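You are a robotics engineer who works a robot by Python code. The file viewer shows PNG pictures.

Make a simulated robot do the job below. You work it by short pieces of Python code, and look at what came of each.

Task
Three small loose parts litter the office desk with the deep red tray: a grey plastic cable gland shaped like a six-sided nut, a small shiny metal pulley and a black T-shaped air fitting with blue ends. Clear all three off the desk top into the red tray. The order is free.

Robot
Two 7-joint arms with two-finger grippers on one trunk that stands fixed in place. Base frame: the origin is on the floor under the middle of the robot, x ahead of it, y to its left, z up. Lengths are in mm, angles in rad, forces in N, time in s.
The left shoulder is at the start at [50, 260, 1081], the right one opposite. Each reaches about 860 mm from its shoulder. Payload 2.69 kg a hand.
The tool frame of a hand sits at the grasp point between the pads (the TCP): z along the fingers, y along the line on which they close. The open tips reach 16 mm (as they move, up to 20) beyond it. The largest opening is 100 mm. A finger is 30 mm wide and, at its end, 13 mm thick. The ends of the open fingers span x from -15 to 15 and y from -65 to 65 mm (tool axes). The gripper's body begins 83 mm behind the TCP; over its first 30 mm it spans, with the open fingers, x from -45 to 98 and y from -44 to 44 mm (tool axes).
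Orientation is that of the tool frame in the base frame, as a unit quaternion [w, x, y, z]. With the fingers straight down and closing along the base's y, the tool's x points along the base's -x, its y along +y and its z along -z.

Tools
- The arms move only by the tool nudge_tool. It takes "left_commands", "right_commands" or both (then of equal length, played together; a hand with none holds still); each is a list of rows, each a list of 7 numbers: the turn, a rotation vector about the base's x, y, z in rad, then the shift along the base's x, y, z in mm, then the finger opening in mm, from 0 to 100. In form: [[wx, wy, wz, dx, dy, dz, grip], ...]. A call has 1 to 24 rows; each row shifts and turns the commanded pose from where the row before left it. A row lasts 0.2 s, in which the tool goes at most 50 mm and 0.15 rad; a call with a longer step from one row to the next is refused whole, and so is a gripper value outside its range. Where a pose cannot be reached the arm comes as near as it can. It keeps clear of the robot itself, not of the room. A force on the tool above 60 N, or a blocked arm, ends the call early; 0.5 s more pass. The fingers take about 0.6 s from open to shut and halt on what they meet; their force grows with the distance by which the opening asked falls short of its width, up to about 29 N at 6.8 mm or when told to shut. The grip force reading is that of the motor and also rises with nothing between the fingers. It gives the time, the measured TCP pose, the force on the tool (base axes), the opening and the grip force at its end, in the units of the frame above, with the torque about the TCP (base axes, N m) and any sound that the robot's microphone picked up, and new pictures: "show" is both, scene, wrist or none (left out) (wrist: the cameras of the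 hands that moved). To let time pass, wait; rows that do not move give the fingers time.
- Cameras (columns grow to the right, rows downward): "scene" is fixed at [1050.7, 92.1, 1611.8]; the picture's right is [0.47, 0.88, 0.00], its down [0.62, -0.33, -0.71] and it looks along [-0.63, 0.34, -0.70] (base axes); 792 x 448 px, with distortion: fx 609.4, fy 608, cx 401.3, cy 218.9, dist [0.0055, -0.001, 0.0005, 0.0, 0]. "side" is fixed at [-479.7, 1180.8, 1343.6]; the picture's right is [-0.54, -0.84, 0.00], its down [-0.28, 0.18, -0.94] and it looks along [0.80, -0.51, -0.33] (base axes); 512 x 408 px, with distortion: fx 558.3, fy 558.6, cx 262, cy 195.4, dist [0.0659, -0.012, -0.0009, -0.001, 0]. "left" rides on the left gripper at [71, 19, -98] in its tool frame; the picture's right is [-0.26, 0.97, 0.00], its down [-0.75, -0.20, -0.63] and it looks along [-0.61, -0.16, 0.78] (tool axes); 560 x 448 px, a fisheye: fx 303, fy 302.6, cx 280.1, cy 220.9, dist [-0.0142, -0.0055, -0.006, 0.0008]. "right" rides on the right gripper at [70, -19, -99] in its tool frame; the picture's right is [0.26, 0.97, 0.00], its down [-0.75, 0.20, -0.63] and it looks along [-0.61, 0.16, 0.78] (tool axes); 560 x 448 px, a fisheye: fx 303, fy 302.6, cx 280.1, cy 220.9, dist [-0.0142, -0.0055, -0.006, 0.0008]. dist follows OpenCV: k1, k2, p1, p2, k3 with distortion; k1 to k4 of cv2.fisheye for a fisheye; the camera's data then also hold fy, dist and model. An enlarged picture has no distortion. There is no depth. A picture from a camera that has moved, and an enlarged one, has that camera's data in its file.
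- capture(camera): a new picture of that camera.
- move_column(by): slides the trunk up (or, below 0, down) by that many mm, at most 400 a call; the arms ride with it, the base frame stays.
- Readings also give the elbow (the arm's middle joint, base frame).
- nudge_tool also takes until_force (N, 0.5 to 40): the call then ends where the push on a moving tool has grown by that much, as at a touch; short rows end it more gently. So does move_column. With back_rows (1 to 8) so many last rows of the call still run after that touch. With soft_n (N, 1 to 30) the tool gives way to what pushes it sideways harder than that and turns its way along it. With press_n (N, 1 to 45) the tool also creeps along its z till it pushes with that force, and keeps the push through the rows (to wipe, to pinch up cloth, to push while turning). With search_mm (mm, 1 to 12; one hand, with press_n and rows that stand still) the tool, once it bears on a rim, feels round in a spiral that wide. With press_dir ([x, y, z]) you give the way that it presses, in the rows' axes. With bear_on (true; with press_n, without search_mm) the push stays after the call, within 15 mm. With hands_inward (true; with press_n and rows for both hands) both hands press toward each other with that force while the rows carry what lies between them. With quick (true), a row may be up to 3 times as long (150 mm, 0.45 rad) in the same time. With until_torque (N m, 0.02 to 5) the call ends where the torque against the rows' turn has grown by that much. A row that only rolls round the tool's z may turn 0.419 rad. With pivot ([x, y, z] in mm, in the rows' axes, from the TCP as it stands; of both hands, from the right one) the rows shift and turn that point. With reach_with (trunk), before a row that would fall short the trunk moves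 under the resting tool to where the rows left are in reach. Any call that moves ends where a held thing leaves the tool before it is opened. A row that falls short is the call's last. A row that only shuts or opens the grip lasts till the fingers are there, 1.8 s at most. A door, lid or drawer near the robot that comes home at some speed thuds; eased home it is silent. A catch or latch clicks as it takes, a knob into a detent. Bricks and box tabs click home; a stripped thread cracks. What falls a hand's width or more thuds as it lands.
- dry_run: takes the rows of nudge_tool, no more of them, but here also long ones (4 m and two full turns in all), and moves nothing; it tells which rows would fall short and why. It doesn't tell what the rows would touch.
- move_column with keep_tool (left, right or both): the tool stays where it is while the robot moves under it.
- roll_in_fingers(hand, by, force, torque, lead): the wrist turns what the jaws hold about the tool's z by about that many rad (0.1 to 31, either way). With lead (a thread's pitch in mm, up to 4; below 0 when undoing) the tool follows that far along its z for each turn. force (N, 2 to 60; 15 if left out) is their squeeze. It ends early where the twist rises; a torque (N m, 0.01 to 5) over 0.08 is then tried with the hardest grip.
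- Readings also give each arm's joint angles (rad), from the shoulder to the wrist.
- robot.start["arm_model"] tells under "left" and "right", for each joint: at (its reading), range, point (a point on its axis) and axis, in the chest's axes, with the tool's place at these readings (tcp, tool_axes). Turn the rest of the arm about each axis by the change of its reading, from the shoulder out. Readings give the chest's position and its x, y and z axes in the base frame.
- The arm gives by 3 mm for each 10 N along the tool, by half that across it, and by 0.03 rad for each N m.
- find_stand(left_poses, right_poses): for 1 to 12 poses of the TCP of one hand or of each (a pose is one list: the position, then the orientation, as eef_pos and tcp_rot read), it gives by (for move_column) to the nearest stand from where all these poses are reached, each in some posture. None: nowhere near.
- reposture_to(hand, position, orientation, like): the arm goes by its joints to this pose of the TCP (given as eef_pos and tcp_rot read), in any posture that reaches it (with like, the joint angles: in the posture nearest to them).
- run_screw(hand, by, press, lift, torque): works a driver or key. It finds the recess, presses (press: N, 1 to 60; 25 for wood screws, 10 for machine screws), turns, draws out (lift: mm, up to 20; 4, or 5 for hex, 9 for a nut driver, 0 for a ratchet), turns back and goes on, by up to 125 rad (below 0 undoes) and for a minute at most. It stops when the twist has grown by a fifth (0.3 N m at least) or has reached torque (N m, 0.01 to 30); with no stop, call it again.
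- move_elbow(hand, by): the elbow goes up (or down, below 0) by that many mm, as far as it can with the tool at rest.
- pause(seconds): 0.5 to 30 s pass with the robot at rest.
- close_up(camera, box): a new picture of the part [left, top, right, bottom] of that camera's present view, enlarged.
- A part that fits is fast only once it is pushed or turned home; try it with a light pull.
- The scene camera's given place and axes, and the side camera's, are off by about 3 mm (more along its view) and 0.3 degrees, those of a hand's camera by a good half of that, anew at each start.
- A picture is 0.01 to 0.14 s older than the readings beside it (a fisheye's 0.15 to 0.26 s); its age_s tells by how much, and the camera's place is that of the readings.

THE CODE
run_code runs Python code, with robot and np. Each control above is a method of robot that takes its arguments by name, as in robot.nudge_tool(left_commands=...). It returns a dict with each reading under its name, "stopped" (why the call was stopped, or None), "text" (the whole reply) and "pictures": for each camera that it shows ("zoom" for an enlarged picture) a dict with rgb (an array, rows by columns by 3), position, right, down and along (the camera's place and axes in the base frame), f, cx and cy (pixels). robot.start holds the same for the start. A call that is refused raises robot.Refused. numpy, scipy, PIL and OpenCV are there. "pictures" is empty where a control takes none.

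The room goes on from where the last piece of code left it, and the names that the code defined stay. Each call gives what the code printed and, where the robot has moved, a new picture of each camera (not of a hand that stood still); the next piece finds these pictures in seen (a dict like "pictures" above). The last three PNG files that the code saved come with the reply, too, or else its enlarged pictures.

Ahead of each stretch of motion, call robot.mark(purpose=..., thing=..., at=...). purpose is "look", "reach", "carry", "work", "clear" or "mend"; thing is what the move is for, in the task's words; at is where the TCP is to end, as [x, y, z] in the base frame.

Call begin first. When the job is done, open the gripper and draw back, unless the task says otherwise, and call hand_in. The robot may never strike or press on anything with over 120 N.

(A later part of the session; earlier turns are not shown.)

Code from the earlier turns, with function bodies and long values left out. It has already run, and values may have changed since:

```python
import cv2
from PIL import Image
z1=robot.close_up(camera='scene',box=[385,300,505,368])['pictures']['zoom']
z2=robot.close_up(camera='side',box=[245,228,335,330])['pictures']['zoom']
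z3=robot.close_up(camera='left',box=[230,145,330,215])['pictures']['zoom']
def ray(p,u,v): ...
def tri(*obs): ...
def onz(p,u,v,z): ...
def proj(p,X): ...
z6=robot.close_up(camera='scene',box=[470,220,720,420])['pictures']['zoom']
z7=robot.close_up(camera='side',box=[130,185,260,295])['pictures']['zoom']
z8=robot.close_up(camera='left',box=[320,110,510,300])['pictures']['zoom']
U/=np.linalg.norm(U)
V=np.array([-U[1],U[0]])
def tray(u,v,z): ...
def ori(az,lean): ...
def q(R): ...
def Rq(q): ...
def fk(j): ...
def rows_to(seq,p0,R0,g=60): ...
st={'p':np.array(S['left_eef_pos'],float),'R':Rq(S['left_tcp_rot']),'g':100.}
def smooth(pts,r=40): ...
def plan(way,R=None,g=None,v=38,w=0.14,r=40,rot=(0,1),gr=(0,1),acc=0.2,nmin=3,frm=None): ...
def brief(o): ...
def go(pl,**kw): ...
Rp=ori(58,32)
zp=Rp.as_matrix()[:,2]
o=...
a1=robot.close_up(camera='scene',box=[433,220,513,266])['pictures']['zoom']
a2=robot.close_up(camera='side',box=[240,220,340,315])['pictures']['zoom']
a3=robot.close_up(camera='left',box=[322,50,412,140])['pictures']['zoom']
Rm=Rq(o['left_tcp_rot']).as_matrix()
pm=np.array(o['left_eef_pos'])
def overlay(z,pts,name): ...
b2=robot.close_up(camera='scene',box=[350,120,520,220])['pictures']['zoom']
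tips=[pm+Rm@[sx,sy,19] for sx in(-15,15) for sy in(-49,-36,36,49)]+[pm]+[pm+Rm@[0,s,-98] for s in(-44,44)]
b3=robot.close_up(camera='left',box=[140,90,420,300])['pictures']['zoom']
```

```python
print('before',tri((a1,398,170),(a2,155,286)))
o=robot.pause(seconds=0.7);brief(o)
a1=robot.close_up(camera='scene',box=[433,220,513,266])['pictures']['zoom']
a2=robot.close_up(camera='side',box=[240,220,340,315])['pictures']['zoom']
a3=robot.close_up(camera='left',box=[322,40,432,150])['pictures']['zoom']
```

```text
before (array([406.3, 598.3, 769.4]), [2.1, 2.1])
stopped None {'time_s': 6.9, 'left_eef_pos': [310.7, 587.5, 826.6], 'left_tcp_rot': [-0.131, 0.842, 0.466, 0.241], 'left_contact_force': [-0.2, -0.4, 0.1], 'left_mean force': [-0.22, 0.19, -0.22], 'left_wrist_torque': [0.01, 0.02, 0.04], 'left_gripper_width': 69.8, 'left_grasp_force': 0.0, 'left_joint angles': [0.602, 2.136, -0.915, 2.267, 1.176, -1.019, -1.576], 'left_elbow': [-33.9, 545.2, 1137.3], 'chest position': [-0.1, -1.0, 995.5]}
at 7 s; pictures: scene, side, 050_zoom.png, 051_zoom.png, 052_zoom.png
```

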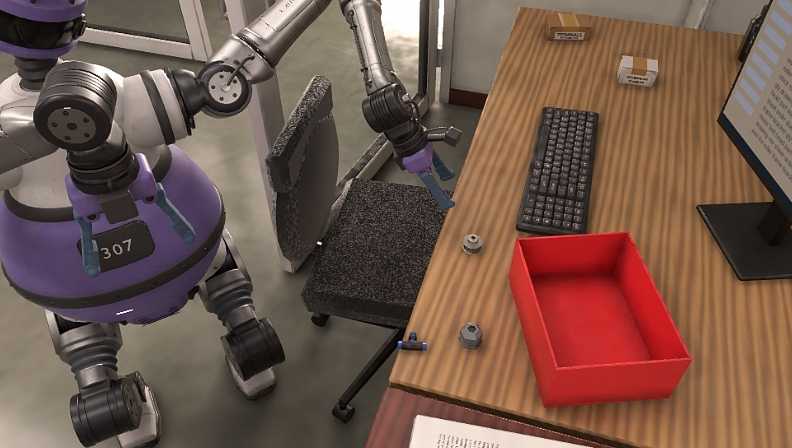

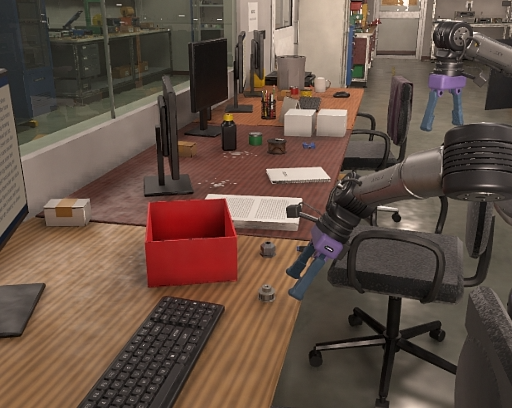

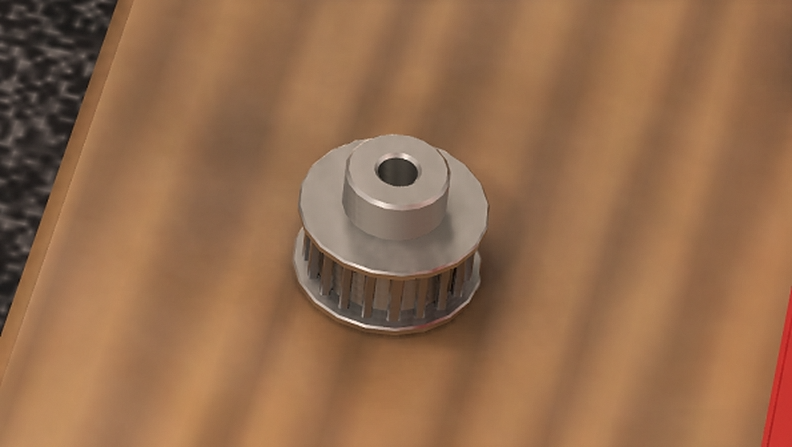

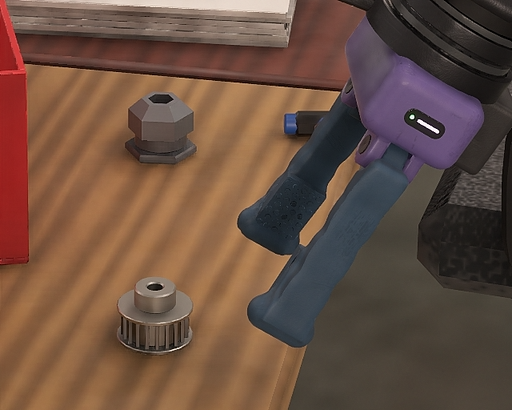

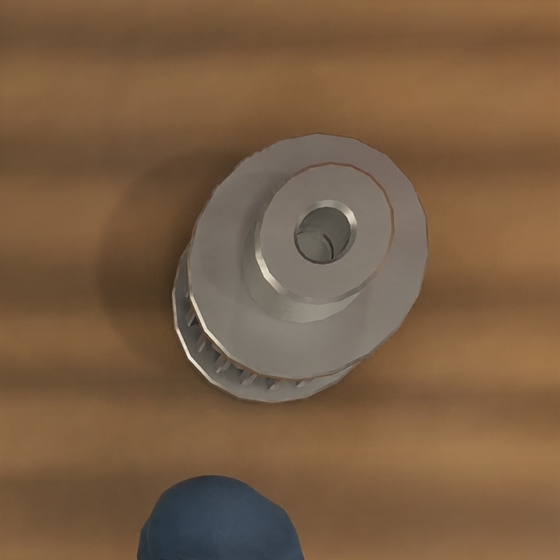

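```python
print(tri((a1,398,170),(a2,155,286),(a3,325,232)),tri((a1,398,170),(a3,325,232)),tri((a2,155,286),(a3,325,232)))
def circ(im,pp,z):
    pts=np.array([onz(im,*k,z) for k in pp])
    c=np.linalg.lstsq(np.c_[2*pts[:,:2],np.ones(len(pts))],(pts[:,:2]**2).sum(1),rcond=None)[0];return z,c[:2].round(1),round(2*np.sqrt(c[2]+c[0]**2+c[1]**2),2)
for z in (753,755,757,759): print(circ(a3,[(318,133),(391,159),(427,217),(421,290),(376,353),(304,376),(234,352),(188,263),(214,190)],z))
for z in (736,738,740,742): print(circ(a3,[(172,295),(176,330),(191,360),(214,384),(243,399),(276,403),(308,397)],z))
print([onz(a3,325,232,z) for z in (765,767,769)])
```

```text
(array([407.5, 597.9, 769.9]), [2.6, 2.0, 1.2]) (array([407.2, 596.6, 771.7]), [1.5, 1.5]) (array([409.8, 598.4, 767.9]), [0.2, 0.2])
(753, array([411.9, 598.4]), np.float64(38.05))
(755, array([411. , 598.2]), np.float64(37.64))
(757, array([410.2, 598.1]), np.float64(37.27))
(759, array([409.4, 598. ]), np.float64(36.85))
(736, array([412.2, 598.5]), np.float64(39.15))
(738, array([411.3, 598.4]), np.float64(38.47))
(740, array([410.7, 598.3]), np.float64(38.39))
(742, array([409.9, 598.1]), np.float64(37.95))
[array([410.9, 598.4, 765. ]), array([410. , 598.3, 767. ]), array([409.2, 598.1, 769. ])]
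at 7 s; pictures: none, as the robot has not moved
```

```python
gp=np.array([408.7,596.7,766.0])
robot.mark(purpose='reach',thing='small shiny metal pulley',at=gp.tolist())
pl=plan([gp-58*zp,gp],Rp,64,v=24,r=28,acc=0.3)
o=go(pl)
a2=robot.close_up(camera='side',box=[230,250,310,315])['pictures']['zoom']
a3=robot.close_up(camera='left',box=[170,100,390,280])['pictures']['zoom']
```

```text
stopped None {'time_s': 9.1, 'left_eef_pos': [408.3, 596.3, 767.0], 'left_tcp_rot': [-0.133, 0.841, 0.465, 0.243], 'left_contact_force': [-0.2, 0.5, 0.5], 'left_wrist_torque': [0.06, 0.01, 0.02], 'left_gripper_width': 64.1, 'left_grasp_force': 0.0, 'left_joint angles': [0.408, 1.691, -0.661, 1.977, 0.99, -1.225, -1.602], 'left_elbow': [53.5, 590.8, 1026.1], "left joints allow a turn about the tool's z of": [1.396, -4.538], 'chest position': [-0.1, -1.0, 995.5]}
cmd [408.7 596.7 766. ] rot err [ 0.001 -0.003 -0.003]
at 9 s; pictures: scene, left, side, 055_zoom.png, 056_zoom.png
```

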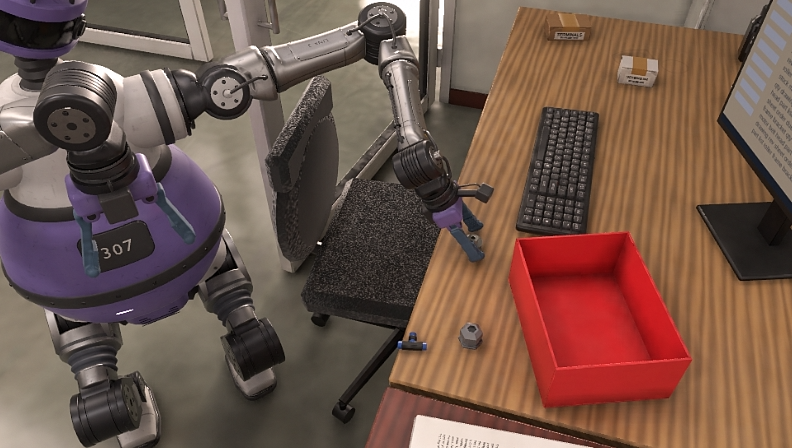

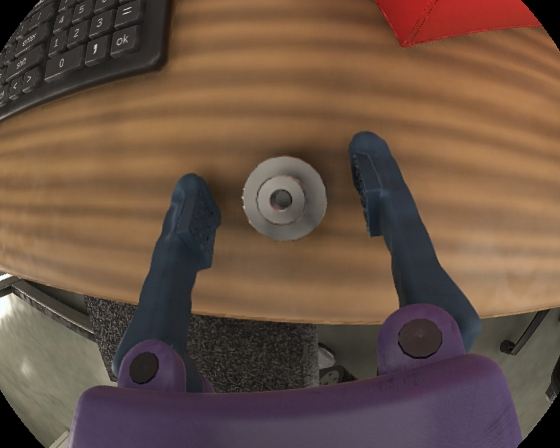

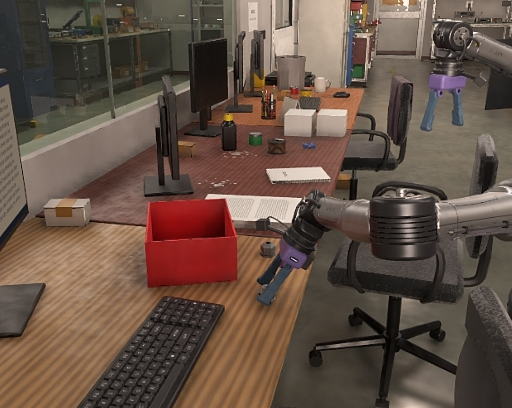

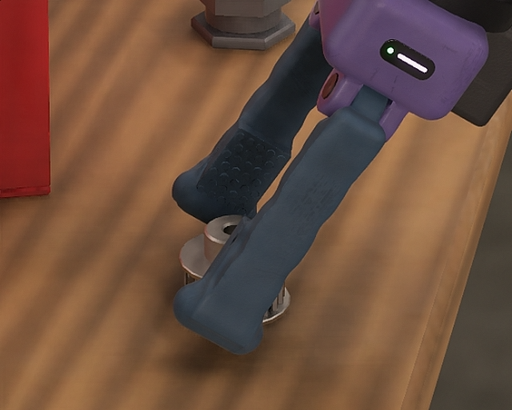

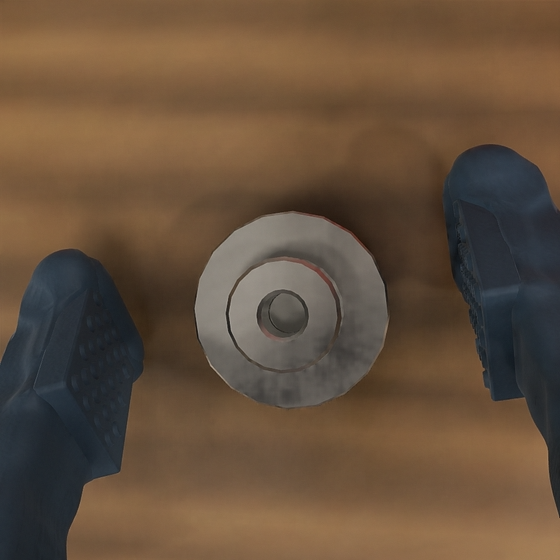

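```python
print([onz(a3,283,313,z) for z in (765,767,769)])
for z in (755,757,759): print(circ(a3,[(293,211),(348,227),(386,283),(384,339),(346,388),(288,408),(235,390),(199,343),(201,283),(237,230)],z))
Rm=Rq(o['left_tcp_rot']).as_matrix();pm=np.array(o['left_eef_pos'])
def onplane(im,u,v,p0,n):
    a,d=ray(im,u,v);return a+d*((p0-a)@n)/(d@n)
for uv in [(66,388),(119,472),(97,283),(133,378)]:
    X=onplane(a3,*uv,pm+Rm@[0,-32,0],Rm@[0,1,0.12]);print((Rm.T@(X-pm)).round(1))
for uv in [(482,290),(494,400),(458,200)]:
    X=onplane(a3,*uv,pm+Rm@[0,32,0],Rm@[0,1,-0.12]);print((Rm.T@(X-pm)).round(1))
```

```text
[array([411. , 598.4, 765. ]), array([411.3, 598.3, 767. ]), array([411.5, 598.2, 769. ])]
(755, array([410.8, 598.1]), np.float64(37.82))
(757, array([411.1, 598.1]), np.float64(37.26))
(759, array([411.3, 598. ]), np.float64(36.69))
[ 12.9 -29.6 -20.4]
[ -6.9 -29.6 -19.9]
[  9.8 -33.8  15. ]
[ -9.1 -33.    8. ]
[ 50.7  23.5 -70.4]
[ 44.8  23.4 -71.9]
[ 41.6  26.7 -44.4]
at 9 s; pictures: none, as the robot has not moved
```

```python
def rowsgo(rows,**kw):
    rows=[list(map(float,r)) for r in rows]
    return go({'rows':rows,'p':st['p']+np.sum(np.array(rows)[:,3:6],0),'R':st['R'],'g':rows[-1][6]},**kw)
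robot.mark(purpose='reach',thing='small shiny metal pulley',at=[410.7,597.8,764])
o=rowsgo([[0,0,0,2,1.1,-2,52],[0,0,0,0,0,0,26],[0,0,0,0,0,0,26]])
zg=o['left_eef_pos'][2]
```

```text
stopped None {'time_s': 10.6, 'left_eef_pos': [410.6, 596.8, 765.8], 'left_tcp_rot': [-0.133, 0.841, 0.465, 0.243], 'left_contact_force': [-0.1, -0.1, 0.4], 'left_mean force': [-0.01, -0.29, 0.03], 'left_wrist_torque': [-0.01, -0.01, 0.03], 'left_gripper_width': 34.0, 'left_grasp_force': 28.0, 'left_joint angles': [0.407, 1.681, -0.661, 1.969, 0.984, -1.225, -1.607], 'left_elbow': [55.2, 590.6, 1026.6], "left joints allow a turn about the tool's z of": [1.396, -4.538], 'chest position': [-0.1, -1.0, 995.5]}
cmd [410.7 597.8 764. ] rot err [ 0.001 -0.003 -0.003]
at 11 s; pictures: scene, left, side
```

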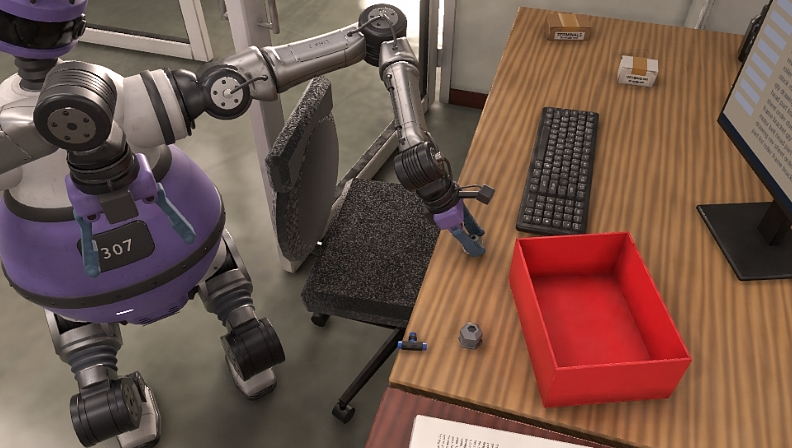

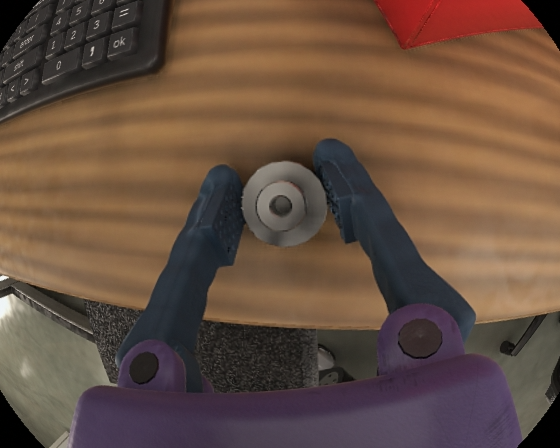

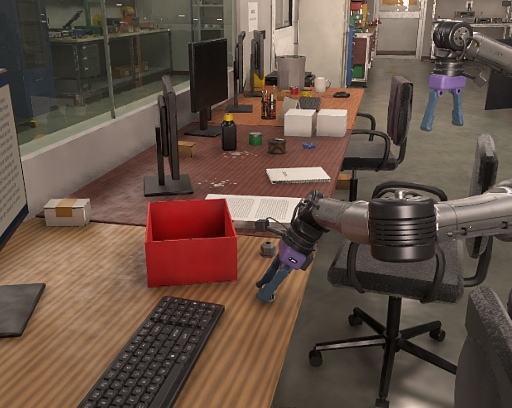

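```python
A=np.array([509,612.5]);RIM=851.
def box(x,y,z,n=7): return np.array(np.meshgrid(np.linspace(*x,n),np.linspace(*y,n),np.linspace(*z,n))).reshape(3,-1).T
def handpts(g):
    a=np.linspace(0,2*np.pi,36)
    parts={'fing':np.r_[box((-15,15),(-g/2-15,g/2+15),(-20,20)),box((-15,15),(-44,44),(-83,-55))],
     'body':box((-26,26),(-46,46),(-115,-83)),'blk':box((-46,-20),(-16,16),(-116,-83)),
     'cam':box((30,98),(0,42),(-130,-83)),
     'cyl':np.array([[38*np.cos(t),38*np.sin(t),z] for t in a for z in np.linspace(-170,-113,12)]),
     'wr':np.array([[55*np.cos(t)*np.sin(b),55*np.sin(t)*np.sin(b),-205+55*np.cos(b)] for t in a for b in np.linspace(0,np.pi,12)])}
    return parts
def clear(p,R,g):
    out={}
    for k,X in handpts(g).items():
        W=R.apply(X)+p;c=np.c_[(W[:,:2]-A)@U,(W[:,:2]-A)@V,W[:,2]];best=1e9
        for lo,hi in [((0,0,740),(258,4,RIM)),((0,0,740),(4,198,RIM)),((0,194,740),(258,198,RIM)),((254,0,740),(258,198,RIM))]:
            best=min(best,np.linalg.norm(np.maximum(0,np.maximum(np.array(lo)-c,c-np.array(hi))),axis=1).min())
        out[k]=round(float(best))
    return out
def plclear(pl):
    best={}
    for i in range(len(pl['pp'])-1):
        for t in np.linspace(0,1,5):
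            for k,v in clear(pl['pp'][i]*(1-t)+pl['pp'][i+1]*t,pl['RR'][i+int(t>.5)],pl['rows'][i][6]+8).items(): best[k]=min(best.get(k,1e9),v)
    reach=max(np.linalg.norm(p-205*R.as_matrix()[:,2]-[50,259,995.5]) for p,R in zip(pl['pp'],pl['RR']))
    return best,round(reach)
PP=tray(70,140,769);over=tray(66,112,880)
print(clear(PP,Rp,55))
pl=plan([[418,596,912],tray(60,100,912),over],v=40,r=55,acc=0.22)
pl2=plan([PP],frm=pl)
c=plclear(pl);print(len(pl['rows']),c,plclear(pl2))
d=robot.dry_run(left_commands=pl['rows']+pl2['rows'])['text'];print(d)
if 'every row' in d and min(c[0].values())>=20:
    robot.mark(purpose='carry',thing='small shiny metal pulley',at=PP.tolist())
    o=go(pl)
```

```text
{'fing': 14, 'body': 8, 'blk': 34, 'cam': 42, 'cyl': 22, 'wr': 41}
12 ({'fing': 30, 'body': 86, 'blk': 79, 'cam': 55, 'cyl': 106, 'wr': 148}, 612) ({'fing': 13, 'body': 8, 'blk': 31, 'cam': 42, 'cyl': 22, 'wr': 41}, 637)
every row is in reach
stopped None {'time_s': 13.5, 'left_eef_pos': [614.4, 690.2, 880.7], 'left_tcp_rot': [-0.133, 0.841, 0.466, 0.241], 'left_contact_force': [0.2, 0.4, -0.9], 'left_wrist_torque': [0.0, 0.02, 0.01], 'left_gripper_width': 34.0, 'left_grasp_force': 27.8, 'left_joint angles': [1.281, 0.864, -0.6, 0.827, 0.518, -1.518, -2.457], 'left_elbow': [269.5, 503.7, 947.4], "left joints allow a turn about the tool's z of": [0.524, -5.934], 'chest position': [-0.1, -1.0, 995.4]}
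cmd [614.1 689.  880. ] rot err [-0.001 -0.    -0.001]
at 13 s; pictures: scene, left, side
```

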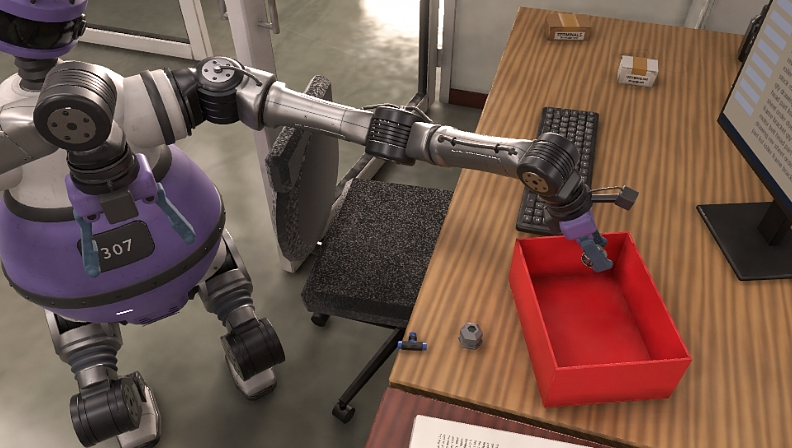

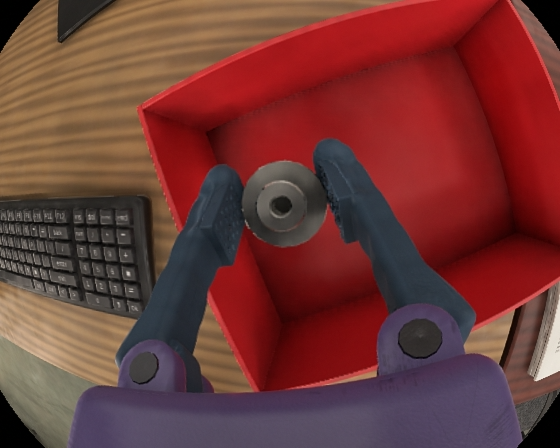

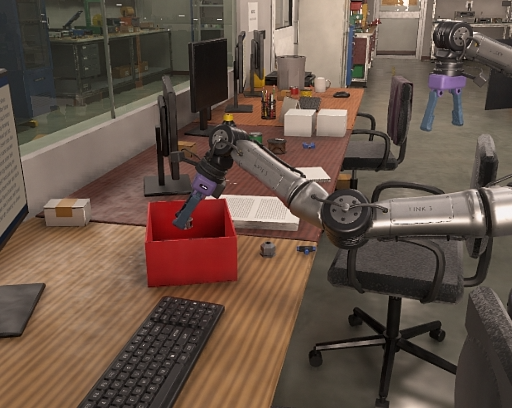

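```python
L=robot.capture(camera='left')['pictures']['left']
def uv(X): return np.r_[(X[:2]-A)@U,(X[:2]-A)@V,X[2]].round(1)
for z in (848,851): print([uv(onz(L,*k,z)) for k in [(258,391),(139,107),(500,0),(558,272)]])
for z in (741,744,747): print([uv(onz(L,*k,z)) for k in [(283,324),(208,131),(455,46),(515,232)]])
print(tri((L,139,107),(z8,456,229)),tri((L,139,107),(z7,70,212)))
print(tri((L,208,131),(z6,437,119)))
for u,v,az in [(72,140,58),(78,136,58),(76,137,62),(80,135,58)]:
    R=ori(az,32);p=tray(u,v,769);print(u,v,az,clear(p,R,50),np.linalg.norm(p-205*R.as_matrix()[:,2]-[50,259,995.5]))
```

```text
[array([  3.9,   6.5, 848. ]), array([  3. , 198.9, 848. ]), array([249.7, 191.7, 848. ]), array([221.9,   7.3, 848. ])]
[array([  5.5,   8.6, 851. ]), array([  4.7, 197.3, 851. ]), array([246.5, 190.3, 851. ]), array([219.3,   9.5, 851. ])]
[array([  5. ,   2.4, 741. ]), array([  6.6, 196.7, 741. ]), array([260. , 195.8, 741. ]), array([256.2,   4. , 741. ])]
[array([  5.9,   3.8, 744. ]), array([  7.6, 195.8, 744. ]), array([257.9, 194.9, 744. ]), array([254.2,   5.3, 744. ])]
[array([  6.9,   5. , 747. ]), array([  8.5, 194.9, 747. ]), array([255.9, 194. , 747. ]), array([252.2,   6.6, 747. ])]
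(array([589.4, 797.1, 841.6]), [0.9, 0.9]) (array([591.6, 793.5, 849.5]), [0.8, 0.8])
(array([594.3, 783.1, 755.5]), [2.0, 2.0])
72 140 58 {'fing': 16, 'body': 10, 'blk': 34, 'cam': 42, 'cyl': 23, 'wr': 41} 637.9242166617389
78 136 58 {'fing': 22, 'body': 16, 'blk': 30, 'cam': 45, 'cyl': 29, 'wr': 40} 637.7437975652123
76 137 62 {'fing': 24, 'body': 20, 'blk': 32, 'cam': 44, 'cyl': 31, 'wr': 40} 640.843665482159
80 135 58 {'fing': 24, 'body': 18, 'blk': 29, 'cam': 45, 'cyl': 30, 'wr': 40} 637.9810474180828
at 13 s; pictures: none, as the robot has not moved
```

```python
PP=tray(78,137,768)
robot.mark(purpose='carry',thing='small shiny metal pulley',at=PP.tolist())
pl=plan([tray(78,137,800),tray(78,137,778)],v=28,r=15,acc=0.3);print(plclear(pl))
o=go(pl)
if not o['stopped']:
    o=rowsgo([[0,0,0,0,0,-3,26]]*5,until_force=2.5);print(o['text'])
```

```text
({'fing': 22, 'body': 17, 'blk': 31, 'cam': 51, 'cyl': 32, 'wr': 49}, 638)
stopped None {'time_s': 15.1, 'left_eef_pos': [634.6, 708.5, 778.3], 'left_tcp_rot': [-0.133, 0.841, 0.466, 0.242], 'left_contact_force': [-0.1, -0.1, 0.0], 'left_wrist_torque': [-0.03, 0.01, 0.03], 'left_gripper_width': 34.0, 'left_grasp_force': 27.7, 'left_joint angles': [1.229, 0.763, -0.611, 0.534, 0.497, -1.23, -2.489], 'left_elbow': [286.8, 480.7, 928.6], "left joints allow a turn about the tool's z of": [0.524, -5.76], 'chest position': [-0.1, -1.0, 995.4]}
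cmd [635.1 707.1 778. ] rot err [-0.    -0.002 -0.001]
stopped stopped in row 5 (left hand): the force on the tool changed by as much as was asked; the commanded pose now lies on the row's line, as far along as the tool got {'time_s': 16.6, 'left_eef_pos': [636.2, 707.0, 769.1], 'left_tcp_rot': [-0.133, 0.841, 0.466, 0.242], 'left_contact_force': [0.7, -0.6, -0.2], 'left_wrist_torque': [0.01, 0.01, 0.01], 'left_gripper_width': 33.6, 'left_grasp_force': 28.4, 'left_joint angles': [1.216, 0.754, -0.611, 0.52, 0.496, -1.211, -2.484], 'left_elbow': [289.4, 478.3, 926.5], "left joints allow a turn about the tool's z of": [0.524, -5.76], 'chest position': [-0.1, -1.0, 995.4]}
cmd [636.2 707.  769.1] rot err [0. 0. 0.]
time_s: 16.6
left_eef_pos: [636.2, 707.0, 769.1]
left_tcp_rot: [-0.133, 0.841, 0.466, 0.242]
left_contact_force: [0.7, -0.6, -0.2]
left_wrist_torque: [0.01, 0.01, 0.01]
left_gripper_width: 33.6
left_grasp_force: 28.4
left_joint angles: [1.216, 0.754, -0.611, 0.52, 0.496, -1.211, -2.484]
left_elbow: [289.4, 478.3, 926.5]
right_eef_pos: [442.4, 51.0, 1056.4]
right_tcp_rot: [0.0, 0.0, 1.0, 0.0]
right_contact_force: [-0.2, 0.2, 0.1]
right_wrist_torque: [0.0, 0.06, 0.02]
right_gripper_width: 100.1
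right_grasp_force: 0.0
right_joint angles: [2.028, -0.028, -1.356, 1.154, -1.21, 1.92, -1.843]
right_elbow: [346.2, -232.2, 1147.5]
left joints allow a turn about the tool's z of: [0.524, -5.76]
trunk travel left (down, up): [-54.0, 269.0]
chest position: [-0.1, -1.0, 995.4]
chest axes: [[1.0, 0.0, 0.0], [0.0, 1.0, 0.0], [0.0, 0.0, 1.0]]
stopped in row 5 (left hand): the force on the tool changed by as much as was asked; the commanded pose now lies on the row's line, as far along as the tool got
at 17 s; pictures: scene, left, side
```

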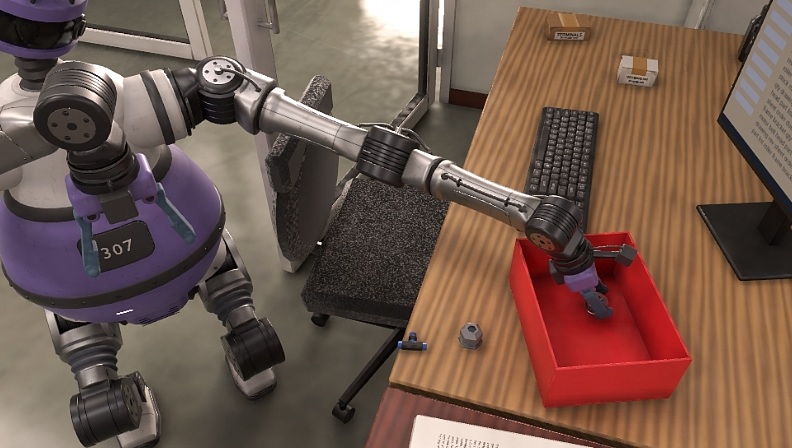

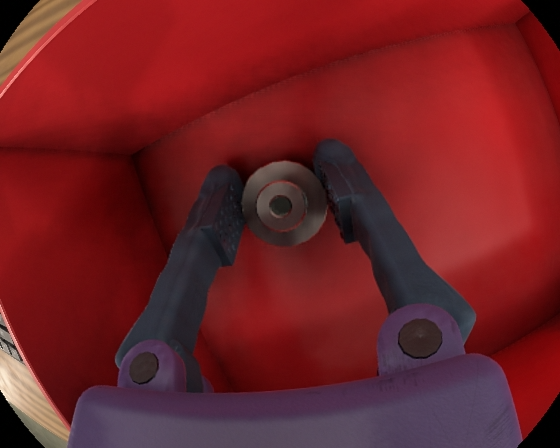

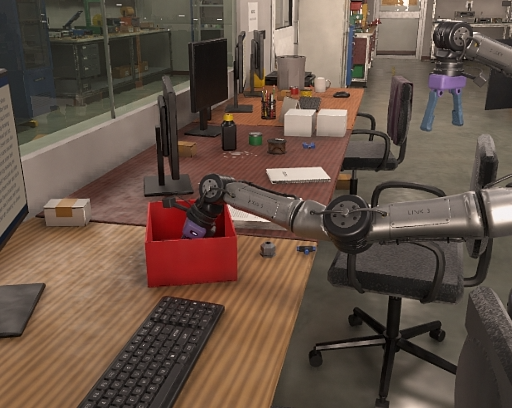

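```python
Rg=ori(52,31);zg_=Rg.as_matrix()[:,2]
gg=np.array([587,477,764.]);pre=gg-62*zg_
robot.mark(purpose='clear',thing='small shiny metal pulley',at=tray(80,110,900).tolist())
o=rowsgo([[0,0,0,0,0,0,52]])
pl=plan([tray(79,134,810),tray(82,100,912),gg-62*zg_+[0,0,95],pre],Rg,64,v=40,r=60,rot=(0.3,0.9),gr=(0.35,0.8),acc=0.2)
c=plclear(pl);d=robot.dry_run(left_commands=pl['rows'])['text'];print(len(pl['rows']),c,d)
if 'every row' in d and min(c[0].values())>=14:
    robot.mark(purpose='reach',thing='grey plastic cable gland',at=gg.tolist())
    o=go(pl)
```

```text
stopped None {'time_s': 17.2, 'left_eef_pos': [636.1, 707.0, 769.1], 'left_tcp_rot': [-0.133, 0.841, 0.466, 0.242], 'left_contact_force': [0.4, 1.1, 0.7], 'left_mean force': [0.06, 0.03, -0.28], 'left_wrist_torque': [0.03, 0.02, 0.02], 'left_gripper_width': 52.4, 'left_grasp_force': 0.0, 'left_joint angles': [1.216, 0.754, -0.611, 0.52, 0.496, -1.211, -2.484], 'left_elbow': [289.4, 478.3, 926.5], "left joints allow a turn about the tool's z of": [0.524, -5.76], 'chest position': [-0.1, -1.0, 995.4]}
cmd [636.2 707.  769.1] rot err [0. 0. 0.]
14 ({'fing': 23, 'body': 17, 'blk': 31, 'cam': 44, 'cyl': 30, 'wr': 40}, 639) every row is in reach
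stopped None {'time_s': 20.3, 'left_eef_pos': [567.7, 453.3, 818.0], 'left_tcp_rot': [-0.117, 0.867, 0.422, 0.239], 'left_contact_force': [-0.6, 0.4, 0.4], 'left_wrist_torque': [0.02, -0.01, 0.01], 'left_gripper_width': 63.8, 'left_grasp_force': 0.1, 'left_joint angles': [0.976, 0.915, -0.745, 1.674, 0.684, -1.812, -1.848], 'left_elbow': [234.1, 511.3, 887.7], "left joints allow a turn about the tool's z of": [1.222, -6.109], 'chest position': [0.7, -0.3, 997.1]}
cmd [567.3 451.8 817.1] rot err [-0.001  0.002 -0.001]
at 20 s; pictures: scene, left, side
```

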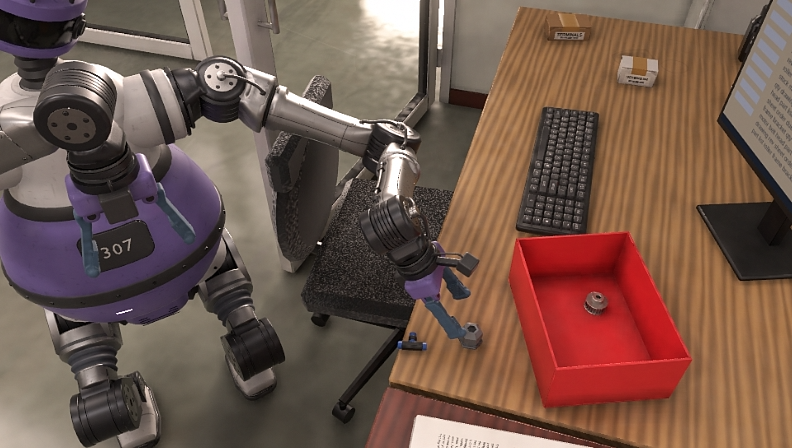

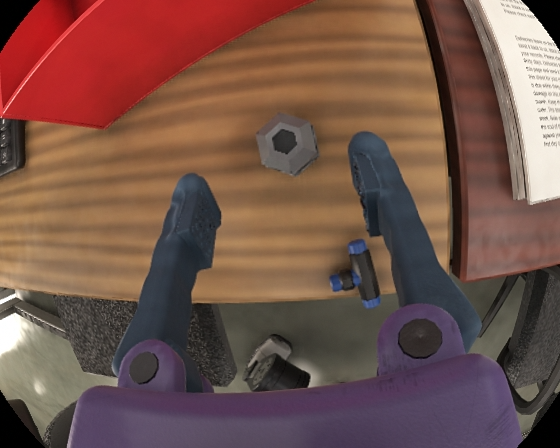

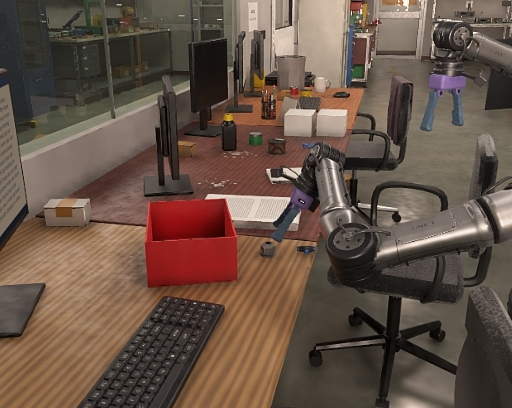

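```python
import time;time.sleep(0.4)
g1=robot.close_up(camera='left',box=[245,100,330,185])['pictures']['zoom']
t1=robot.close_up(camera='left',box=[315,228,405,318])['pictures']['zoom']
s1=robot.close_up(camera='scene',box=[385,300,505,368])['pictures']['zoom']
```

```text
at 20 s; pictures: 071_zoom.png, 072_zoom.png, 073_zoom.png
```

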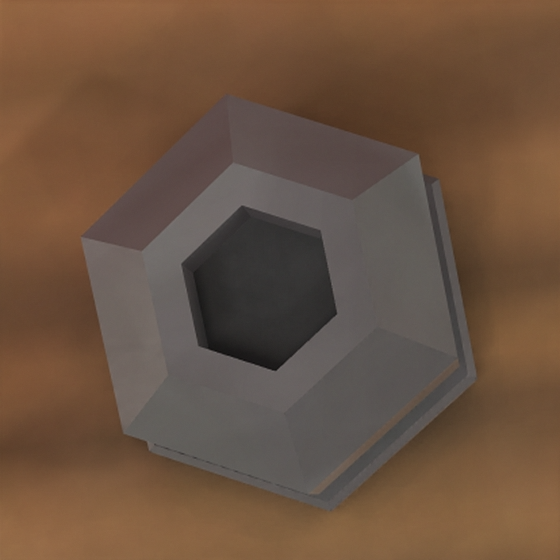

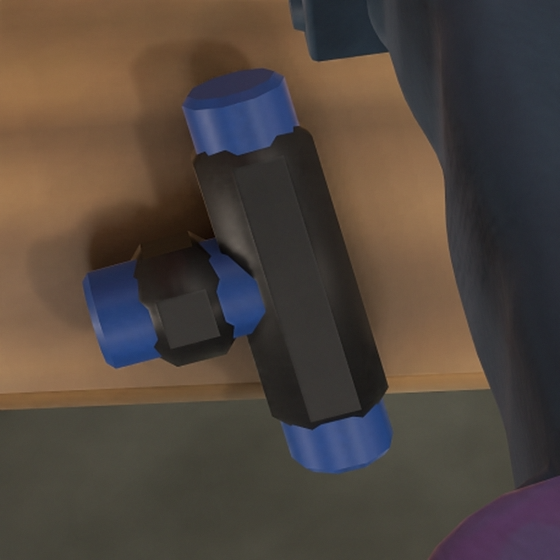

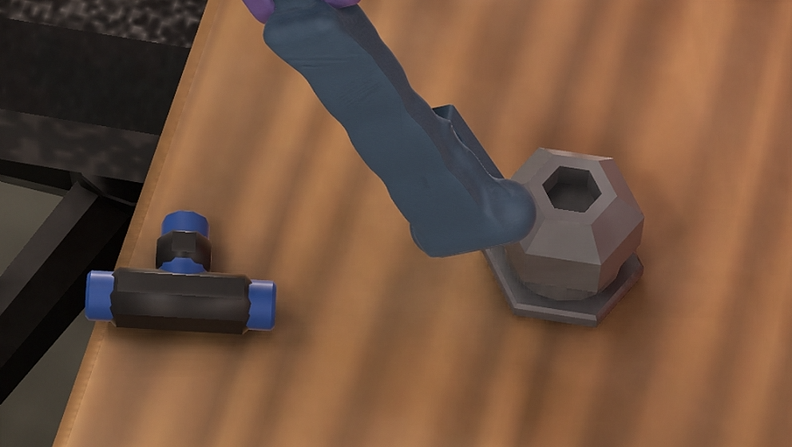

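```python
H=np.array([onz(g1,*k,764) for k in [(228,95),(418,154),(458,361),(314,493),(124,433),(81,237)]]);c=H.mean(0)
print(c,np.degrees(np.arctan2(H[:,1]-c[1],H[:,0]-c[0])).round(1),np.linalg.norm(H-c,axis=1).round(1))
print(tri((g1,259,288),(z2,168,59)),tri((g1,259,288),(z3,441,346)),tri((g1,259,288),(z1,572,188)))
e1=onz(t1,233,90,747);r1=onz(t1,257,163,754);r2=onz(t1,335,415,754);se=onz(t1,97,320,747)
print(e1,r1,r2,(r1+r2)/2,se,np.degrees(np.arctan2(*(r1-r2)[1::-1])))
print(tri((t1,233,90),(z2,283,83)),tri((t1,97,320),(z2,322,97)))
print(uv(onz(seen['scene'],597,296,772)+[4,1,0]))
for u,v,az,ln in [(135,105,42,33),(138,102,40,33),(135,100,40,31),(134,98,36,31),(140,104,42,35)]:
    R=ori(az,ln);p=tray(u,v,768);print(u,v,az,ln,clear(p,R,48),np.linalg.norm(p-205*R.as_matrix()[:,2]-[50,259,995.5]).round(), ori(az,0).inv().apply(tray(79,137,768)-p).round())
```

```text
[587.91666667 475.25       764.        ] [  51.1   -8.3  -69.8 -127.4  170.8  111.2] [18.4 18.4 18.5 18.5 18.5 18.6]
(array([588.6, 476.1, 772.7]), [1.2, 1.2]) (array([587.8, 475.8, 764.4]), [0.7, 0.7]) (array([587.8, 473.6, 781.2]), [0.2, 0.2])
[567.9 403.2 747. ] [564.1 397.4 754. ] [547.7 371.5 754. ] [555.9  384.45 754.  ] [536.6 396.6 747. ] 57.65781975421883
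(array([568.1, 403.4, 746.6]), [0.3, 0.3]) (array([536.7, 396.7, 747.4]), [0.0, 0.0])
[ 74.9 136.7 772. ]
135 105 42 33 {'fing': 30, 'body': 5, 'blk': 2, 'cam': 58, 'cyl': 7, 'wr': 34} 632.0 [  6. -64.   0.]
138 102 40 33 {'fing': 27, 'body': 2, 'blk': 0, 'cam': 55, 'cyl': 5, 'wr': 34} 631.0 [  5. -68.   0.]
135 100 40 31 {'fing': 27, 'body': 3, 'blk': 0, 'cam': 56, 'cyl': 8, 'wr': 38} 633.0 [  8. -67.   0.]
134 98 36 31 {'fing': 24, 'body': 2, 'blk': 0, 'cam': 53, 'cyl': 8, 'wr': 38} 630.0 [  6. -67.   0.]
140 104 42 35 {'fing': 27, 'body': 2, 'blk': 0, 'cam': 53, 'cyl': 2, 'wr': 30} 629.0 [  5. -69.   0.]
at 20 s; pictures: none, as the robot has not moved
```

```python
def partclear(p,R,g,others):
    W=R.apply(np.r_[box((-15,15),(-g/2-14,g/2+14),(-20,20))])+p;best=1e9
    for c,r,top in others:
        dr=np.maximum(0,np.linalg.norm(W[:,:2]-c[:2],axis=1)-r);dz=np.maximum(0,W[:,2]-top);best=min(best,np.hypot(dr,dz).min())
    return round(best,1)
placed=[(np.array([636.3,708]),19,771)]
res=[]
for az in (15,25,35,45,55):
  for ln in (28,31,34):
    R=ori(az,ln)
    for v in range(96,128,4):
      for u in range(160,100,-2):
        p=tray(u,v,768)
        if np.linalg.norm(p-205*R.as_matrix()[:,2]-[50,259,995.5])<=640:
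            a,b=min(clear(p,R,44).values()),partclear(p,R,44,placed);res.append((min(a,b+3),a,b,u,v,az,ln));break
for r in sorted(res,reverse=True)[:12]: print(r)
```

```text
(np.float64(13.1), 15, np.float64(10.1), 142, 108, 15, 34)
(13, 13, np.float64(11.5), 144, 112, 25, 34)
(np.float64(11.9), 15, np.float64(8.9), 140, 116, 35, 34)
(11, 11, np.float64(17.0), 148, 104, 15, 34)
(11, 11, np.float64(16.1), 146, 112, 35, 34)
(11, 11, np.float64(9.6), 136, 108, 35, 31)
(10, 10, np.float64(12.0), 138, 100, 15, 31)
(10, 10, np.float64(10.0), 130, 96, 15, 28)
(10, 10, np.float64(8.7), 130, 100, 25, 28)
(np.float64(9.5), 13, np.float64(6.5), 134, 108, 25, 31)
(9, 9, np.float64(18.7), 150, 108, 25, 34)
(9, 9, np.float64(13.6), 140, 104, 25, 31)
at 20 s; pictures: none, as the robot has not moved
```

```python
Rg=ori(51.2,33);gg=np.array([587.3,474.2,764.3])
robot.mark(purpose='reach',thing='grey plastic cable gland',at=gg.tolist())
pl=plan([gg],Rg,56,v=20,acc=0.3);print(plclear(pl))
o=go(pl,show='wrist')
time.sleep(0.3)
L=robot.capture(camera='left')['pictures']['left']
g2=robot.close_up(camera='left',box=[190,110,380,270])['pictures']['zoom']
overlay(g2,list(H),'o1.png')
```

```text
({'fing': 61, 'body': 106, 'blk': 151, 'cam': 70, 'cyl': 126, 'wr': 166}, 488)
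stopped None {'time_s': 21.8, 'left_eef_pos': [587.4, 475.1, 765.3], 'left_tcp_rot': [-0.126, 0.865, 0.413, 0.256], 'left_contact_force': [-0.2, -0.6, 0.2], 'left_wrist_torque': [-0.01, 0.0, 0.01], 'left_gripper_width': 55.7, 'left_grasp_force': 0.0, 'left_joint angles': [0.909, 0.904, -0.789, 1.567, 0.606, -1.641, -1.869], 'left_elbow': [224.8, 508.5, 875.9], "left joints allow a turn about the tool's z of": [1.222, -6.109], 'chest position': [0.7, -0.3, 997.1]}
cmd [587.3 474.2 764.3] rot err [ 0.006  0.003 -0.001]
at 22 s; pictures: scene, left, side, o1.png
```

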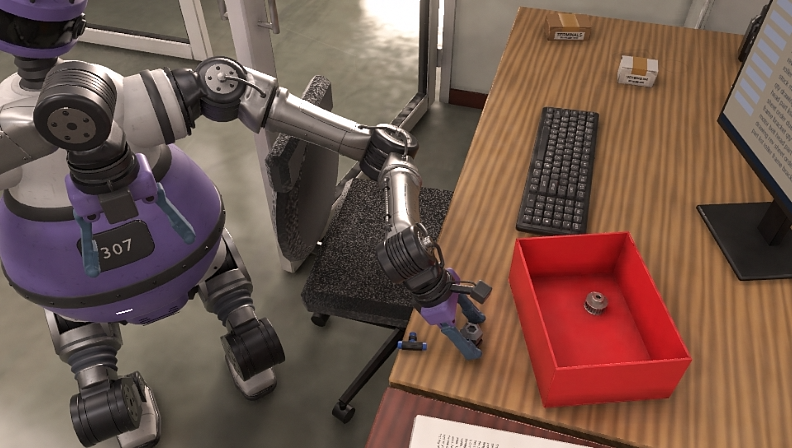

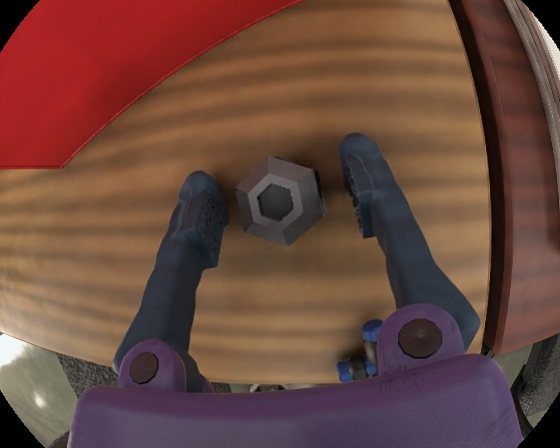

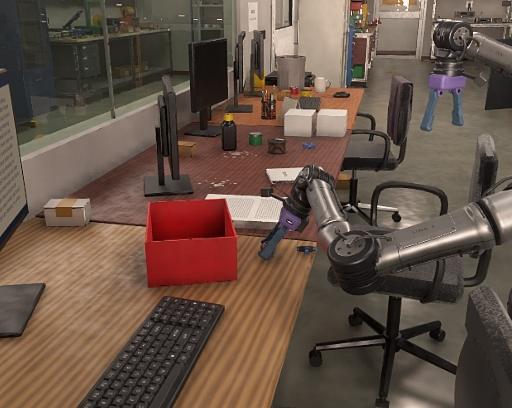

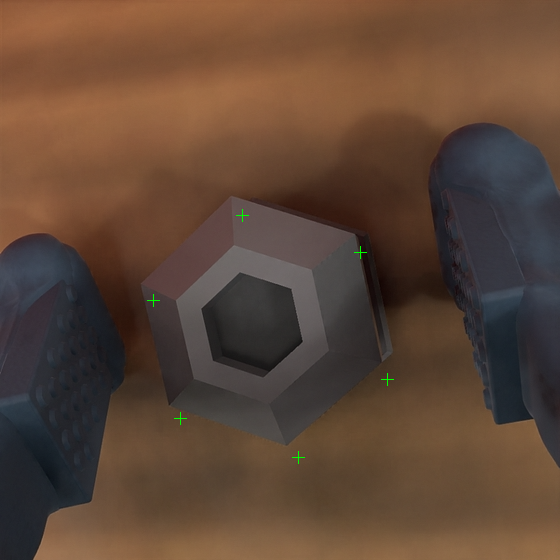

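```python
o=rowsgo([[0,0,0,0,0,0,22]])
Rgp=ori(31,34);GP=tray(141,114,768)
if 27<o['left_gripper_width']<37 and o['left_grasp_force']>15:
    pl=plan([gg+[3,3,150],tray(141,100,914),tray(141,108,872)],Rgp,v=40,r=55,rot=(0.2,0.9),acc=0.22)
    pl2=plan([tray(141,114,800),tray(141,114,777)],frm=pl,v=28,r=15,acc=0.3)
    c=plclear(pl);d=robot.dry_run(left_commands=pl['rows']+pl2['rows'])['text'];print(len(pl['rows']),c,plclear(pl2),clear(GP,Rgp,44),d)
    if 'every row' in d and min(c[0].values())>=20:
        robot.mark(purpose='carry',thing='grey plastic cable gland',at=GP.tolist())
        o=go(pl)
```

```text
stopped None {'time_s': 22.4, 'left_eef_pos': [587.4, 475.2, 765.2], 'left_tcp_rot': [-0.126, 0.865, 0.413, 0.256], 'left_contact_force': [-0.2, -0.4, -0.2], 'left_mean force': [-0.55, -0.51, -0.32], 'left_wrist_torque': [0.01, 0.0, 0.02], 'left_gripper_width': 33.0, 'left_grasp_force': 26.3, 'left_joint angles': [0.909, 0.904, -0.789, 1.567, 0.606, -1.641, -1.869], 'left_elbow': [226.7, 514.0, 875.4], "left joints allow a turn about the tool's z of": [1.222, -6.109], 'chest position': [0.7, -0.3, 997.1]}
cmd [587.3 474.2 764.3] rot err [ 0.006  0.003 -0.001]
12 ({'fing': 38, 'body': 78, 'blk': 69, 'cam': 70, 'cyl': 97, 'wr': 136}, 633) ({'fing': 36, 'body': 15, 'blk': 17, 'cam': 65, 'cyl': 23, 'wr': 43}, 638) {'fing': 37, 'body': 13, 'blk': 17, 'cam': 61, 'cyl': 19, 'wr': 34} every row is in reach
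stopped None {'time_s': 25.2, 'left_eef_pos': [679.1, 656.5, 872.4], 'left_tcp_rot': [-0.078, 0.921, 0.257, 0.282], 'left_contact_force': [-0.1, 0.5, 0.4], 'left_wrist_torque': [-0.03, -0.01, -0.02], 'left_gripper_width': 33.0, 'left_grasp_force': 26.2, 'left_joint angles': [1.381, 0.791, -0.726, 0.634, 0.763, -1.271, -2.909], 'left_elbow': [293.8, 486.5, 967.3], "left joints allow a turn about the tool's z of": [0.0, -6.283], 'chest position': [0.7, -0.3, 997.1]}
cmd [681.3 655.4 872. ] rot err [-0.001 -0.001  0.003]
at 25 s; pictures: scene, left, side
```

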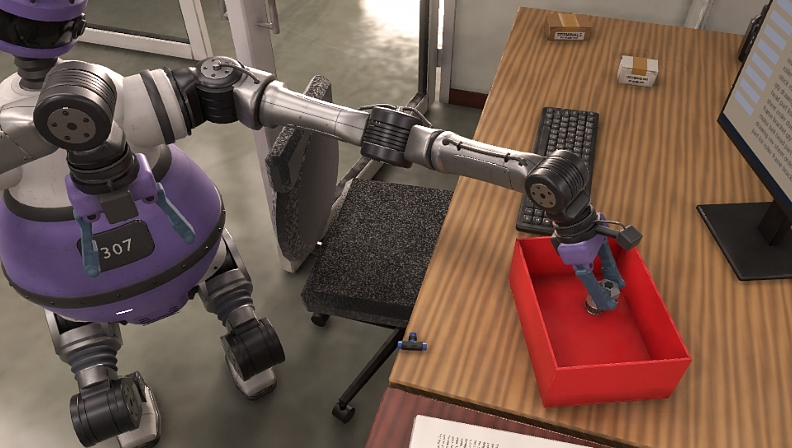

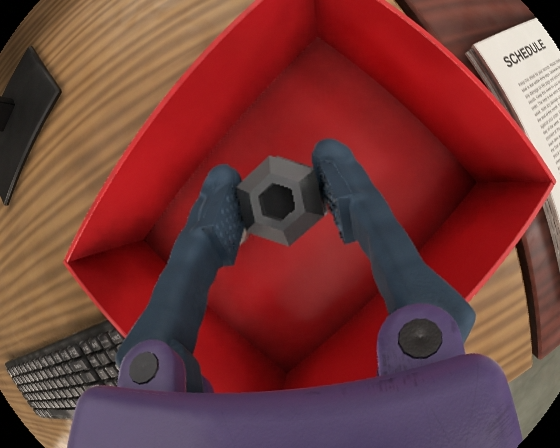

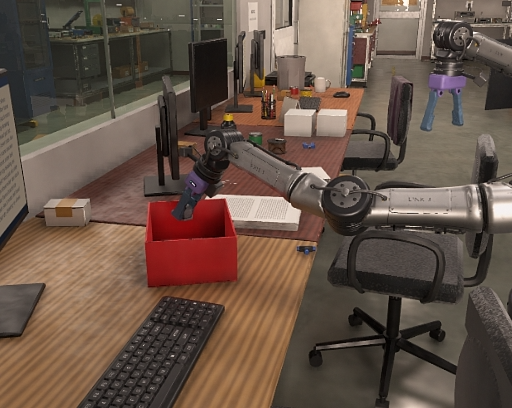

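```python
Rgp=ori(34,34);GP=tray(142,115,768)
pl=plan([tray(142,115,800),tray(142,115,776)],Rgp,v=28,r=15,acc=0.3)
d=robot.dry_run(left_commands=pl['rows'])['text'];print(plclear(pl),clear(GP,Rgp,46),partclear(GP,Rgp,46,placed),d)
robot.mark(purpose='carry',thing='grey plastic cable gland',at=GP.tolist())
if 'every row' in d:
    o=go(pl)
    if not o['stopped']: o=rowsgo([[0,0,0,0,0,-2.4,22]]*5,until_force=2.5)
```

```text
({'fing': 37, 'body': 15, 'blk': 16, 'cam': 66, 'cyl': 22, 'wr': 42}, 639) {'fing': 38, 'body': 14, 'blk': 16, 'cam': 62, 'cyl': 17, 'wr': 34} 9.9 every row is in reach
stopped None {'time_s': 26.8, 'left_eef_pos': [685.0, 661.8, 775.4], 'left_tcp_rot': [-0.088, 0.915, 0.277, 0.281], 'left_contact_force': [-0.8, 0.2, -0.1], 'left_wrist_torque': [0.03, -0.03, 0.0], 'left_gripper_width': 33.0, 'left_grasp_force': 26.3, 'left_joint angles': [1.25, 0.738, -0.717, 0.522, 0.747, -1.079, -2.869], 'left_elbow': [295.7, 472.7, 926.1], "left joints allow a turn about the tool's z of": [0.175, -6.109], 'chest position': [0.8, -0.3, 997.1]}
cmd [685.  661.5 776. ] rot err [ 0.007 -0.    -0.004]
stopped stopped in row 5 (left hand): the force on the tool changed by as much as was asked; the commanded pose now lies on the row's line, as far along as the tool got {'time_s': 28.4, 'left_eef_pos': [684.5, 661.3, 769.5], 'left_tcp_rot': [-0.088, 0.915, 0.277, 0.279], 'left_contact_force': [0.5, -0.2, 1.2], 'left_wrist_torque': [0.01, 0.02, -0.01], 'left_gripper_width': 33.0, 'left_grasp_force': 26.3, 'left_joint angles': [1.232, 0.74, -0.714, 0.527, 0.749, -1.068, -2.864], 'left_elbow': [292.5, 472.9, 928.1], "left joints allow a turn about the tool's z of": [0.175, -6.109], 'chest position': [0.7, -0.3, 997.1]}
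cmd [684.5 661.3 769.5] rot err [0. 0. 0.]
at 28 s; pictures: scene, left, side
```

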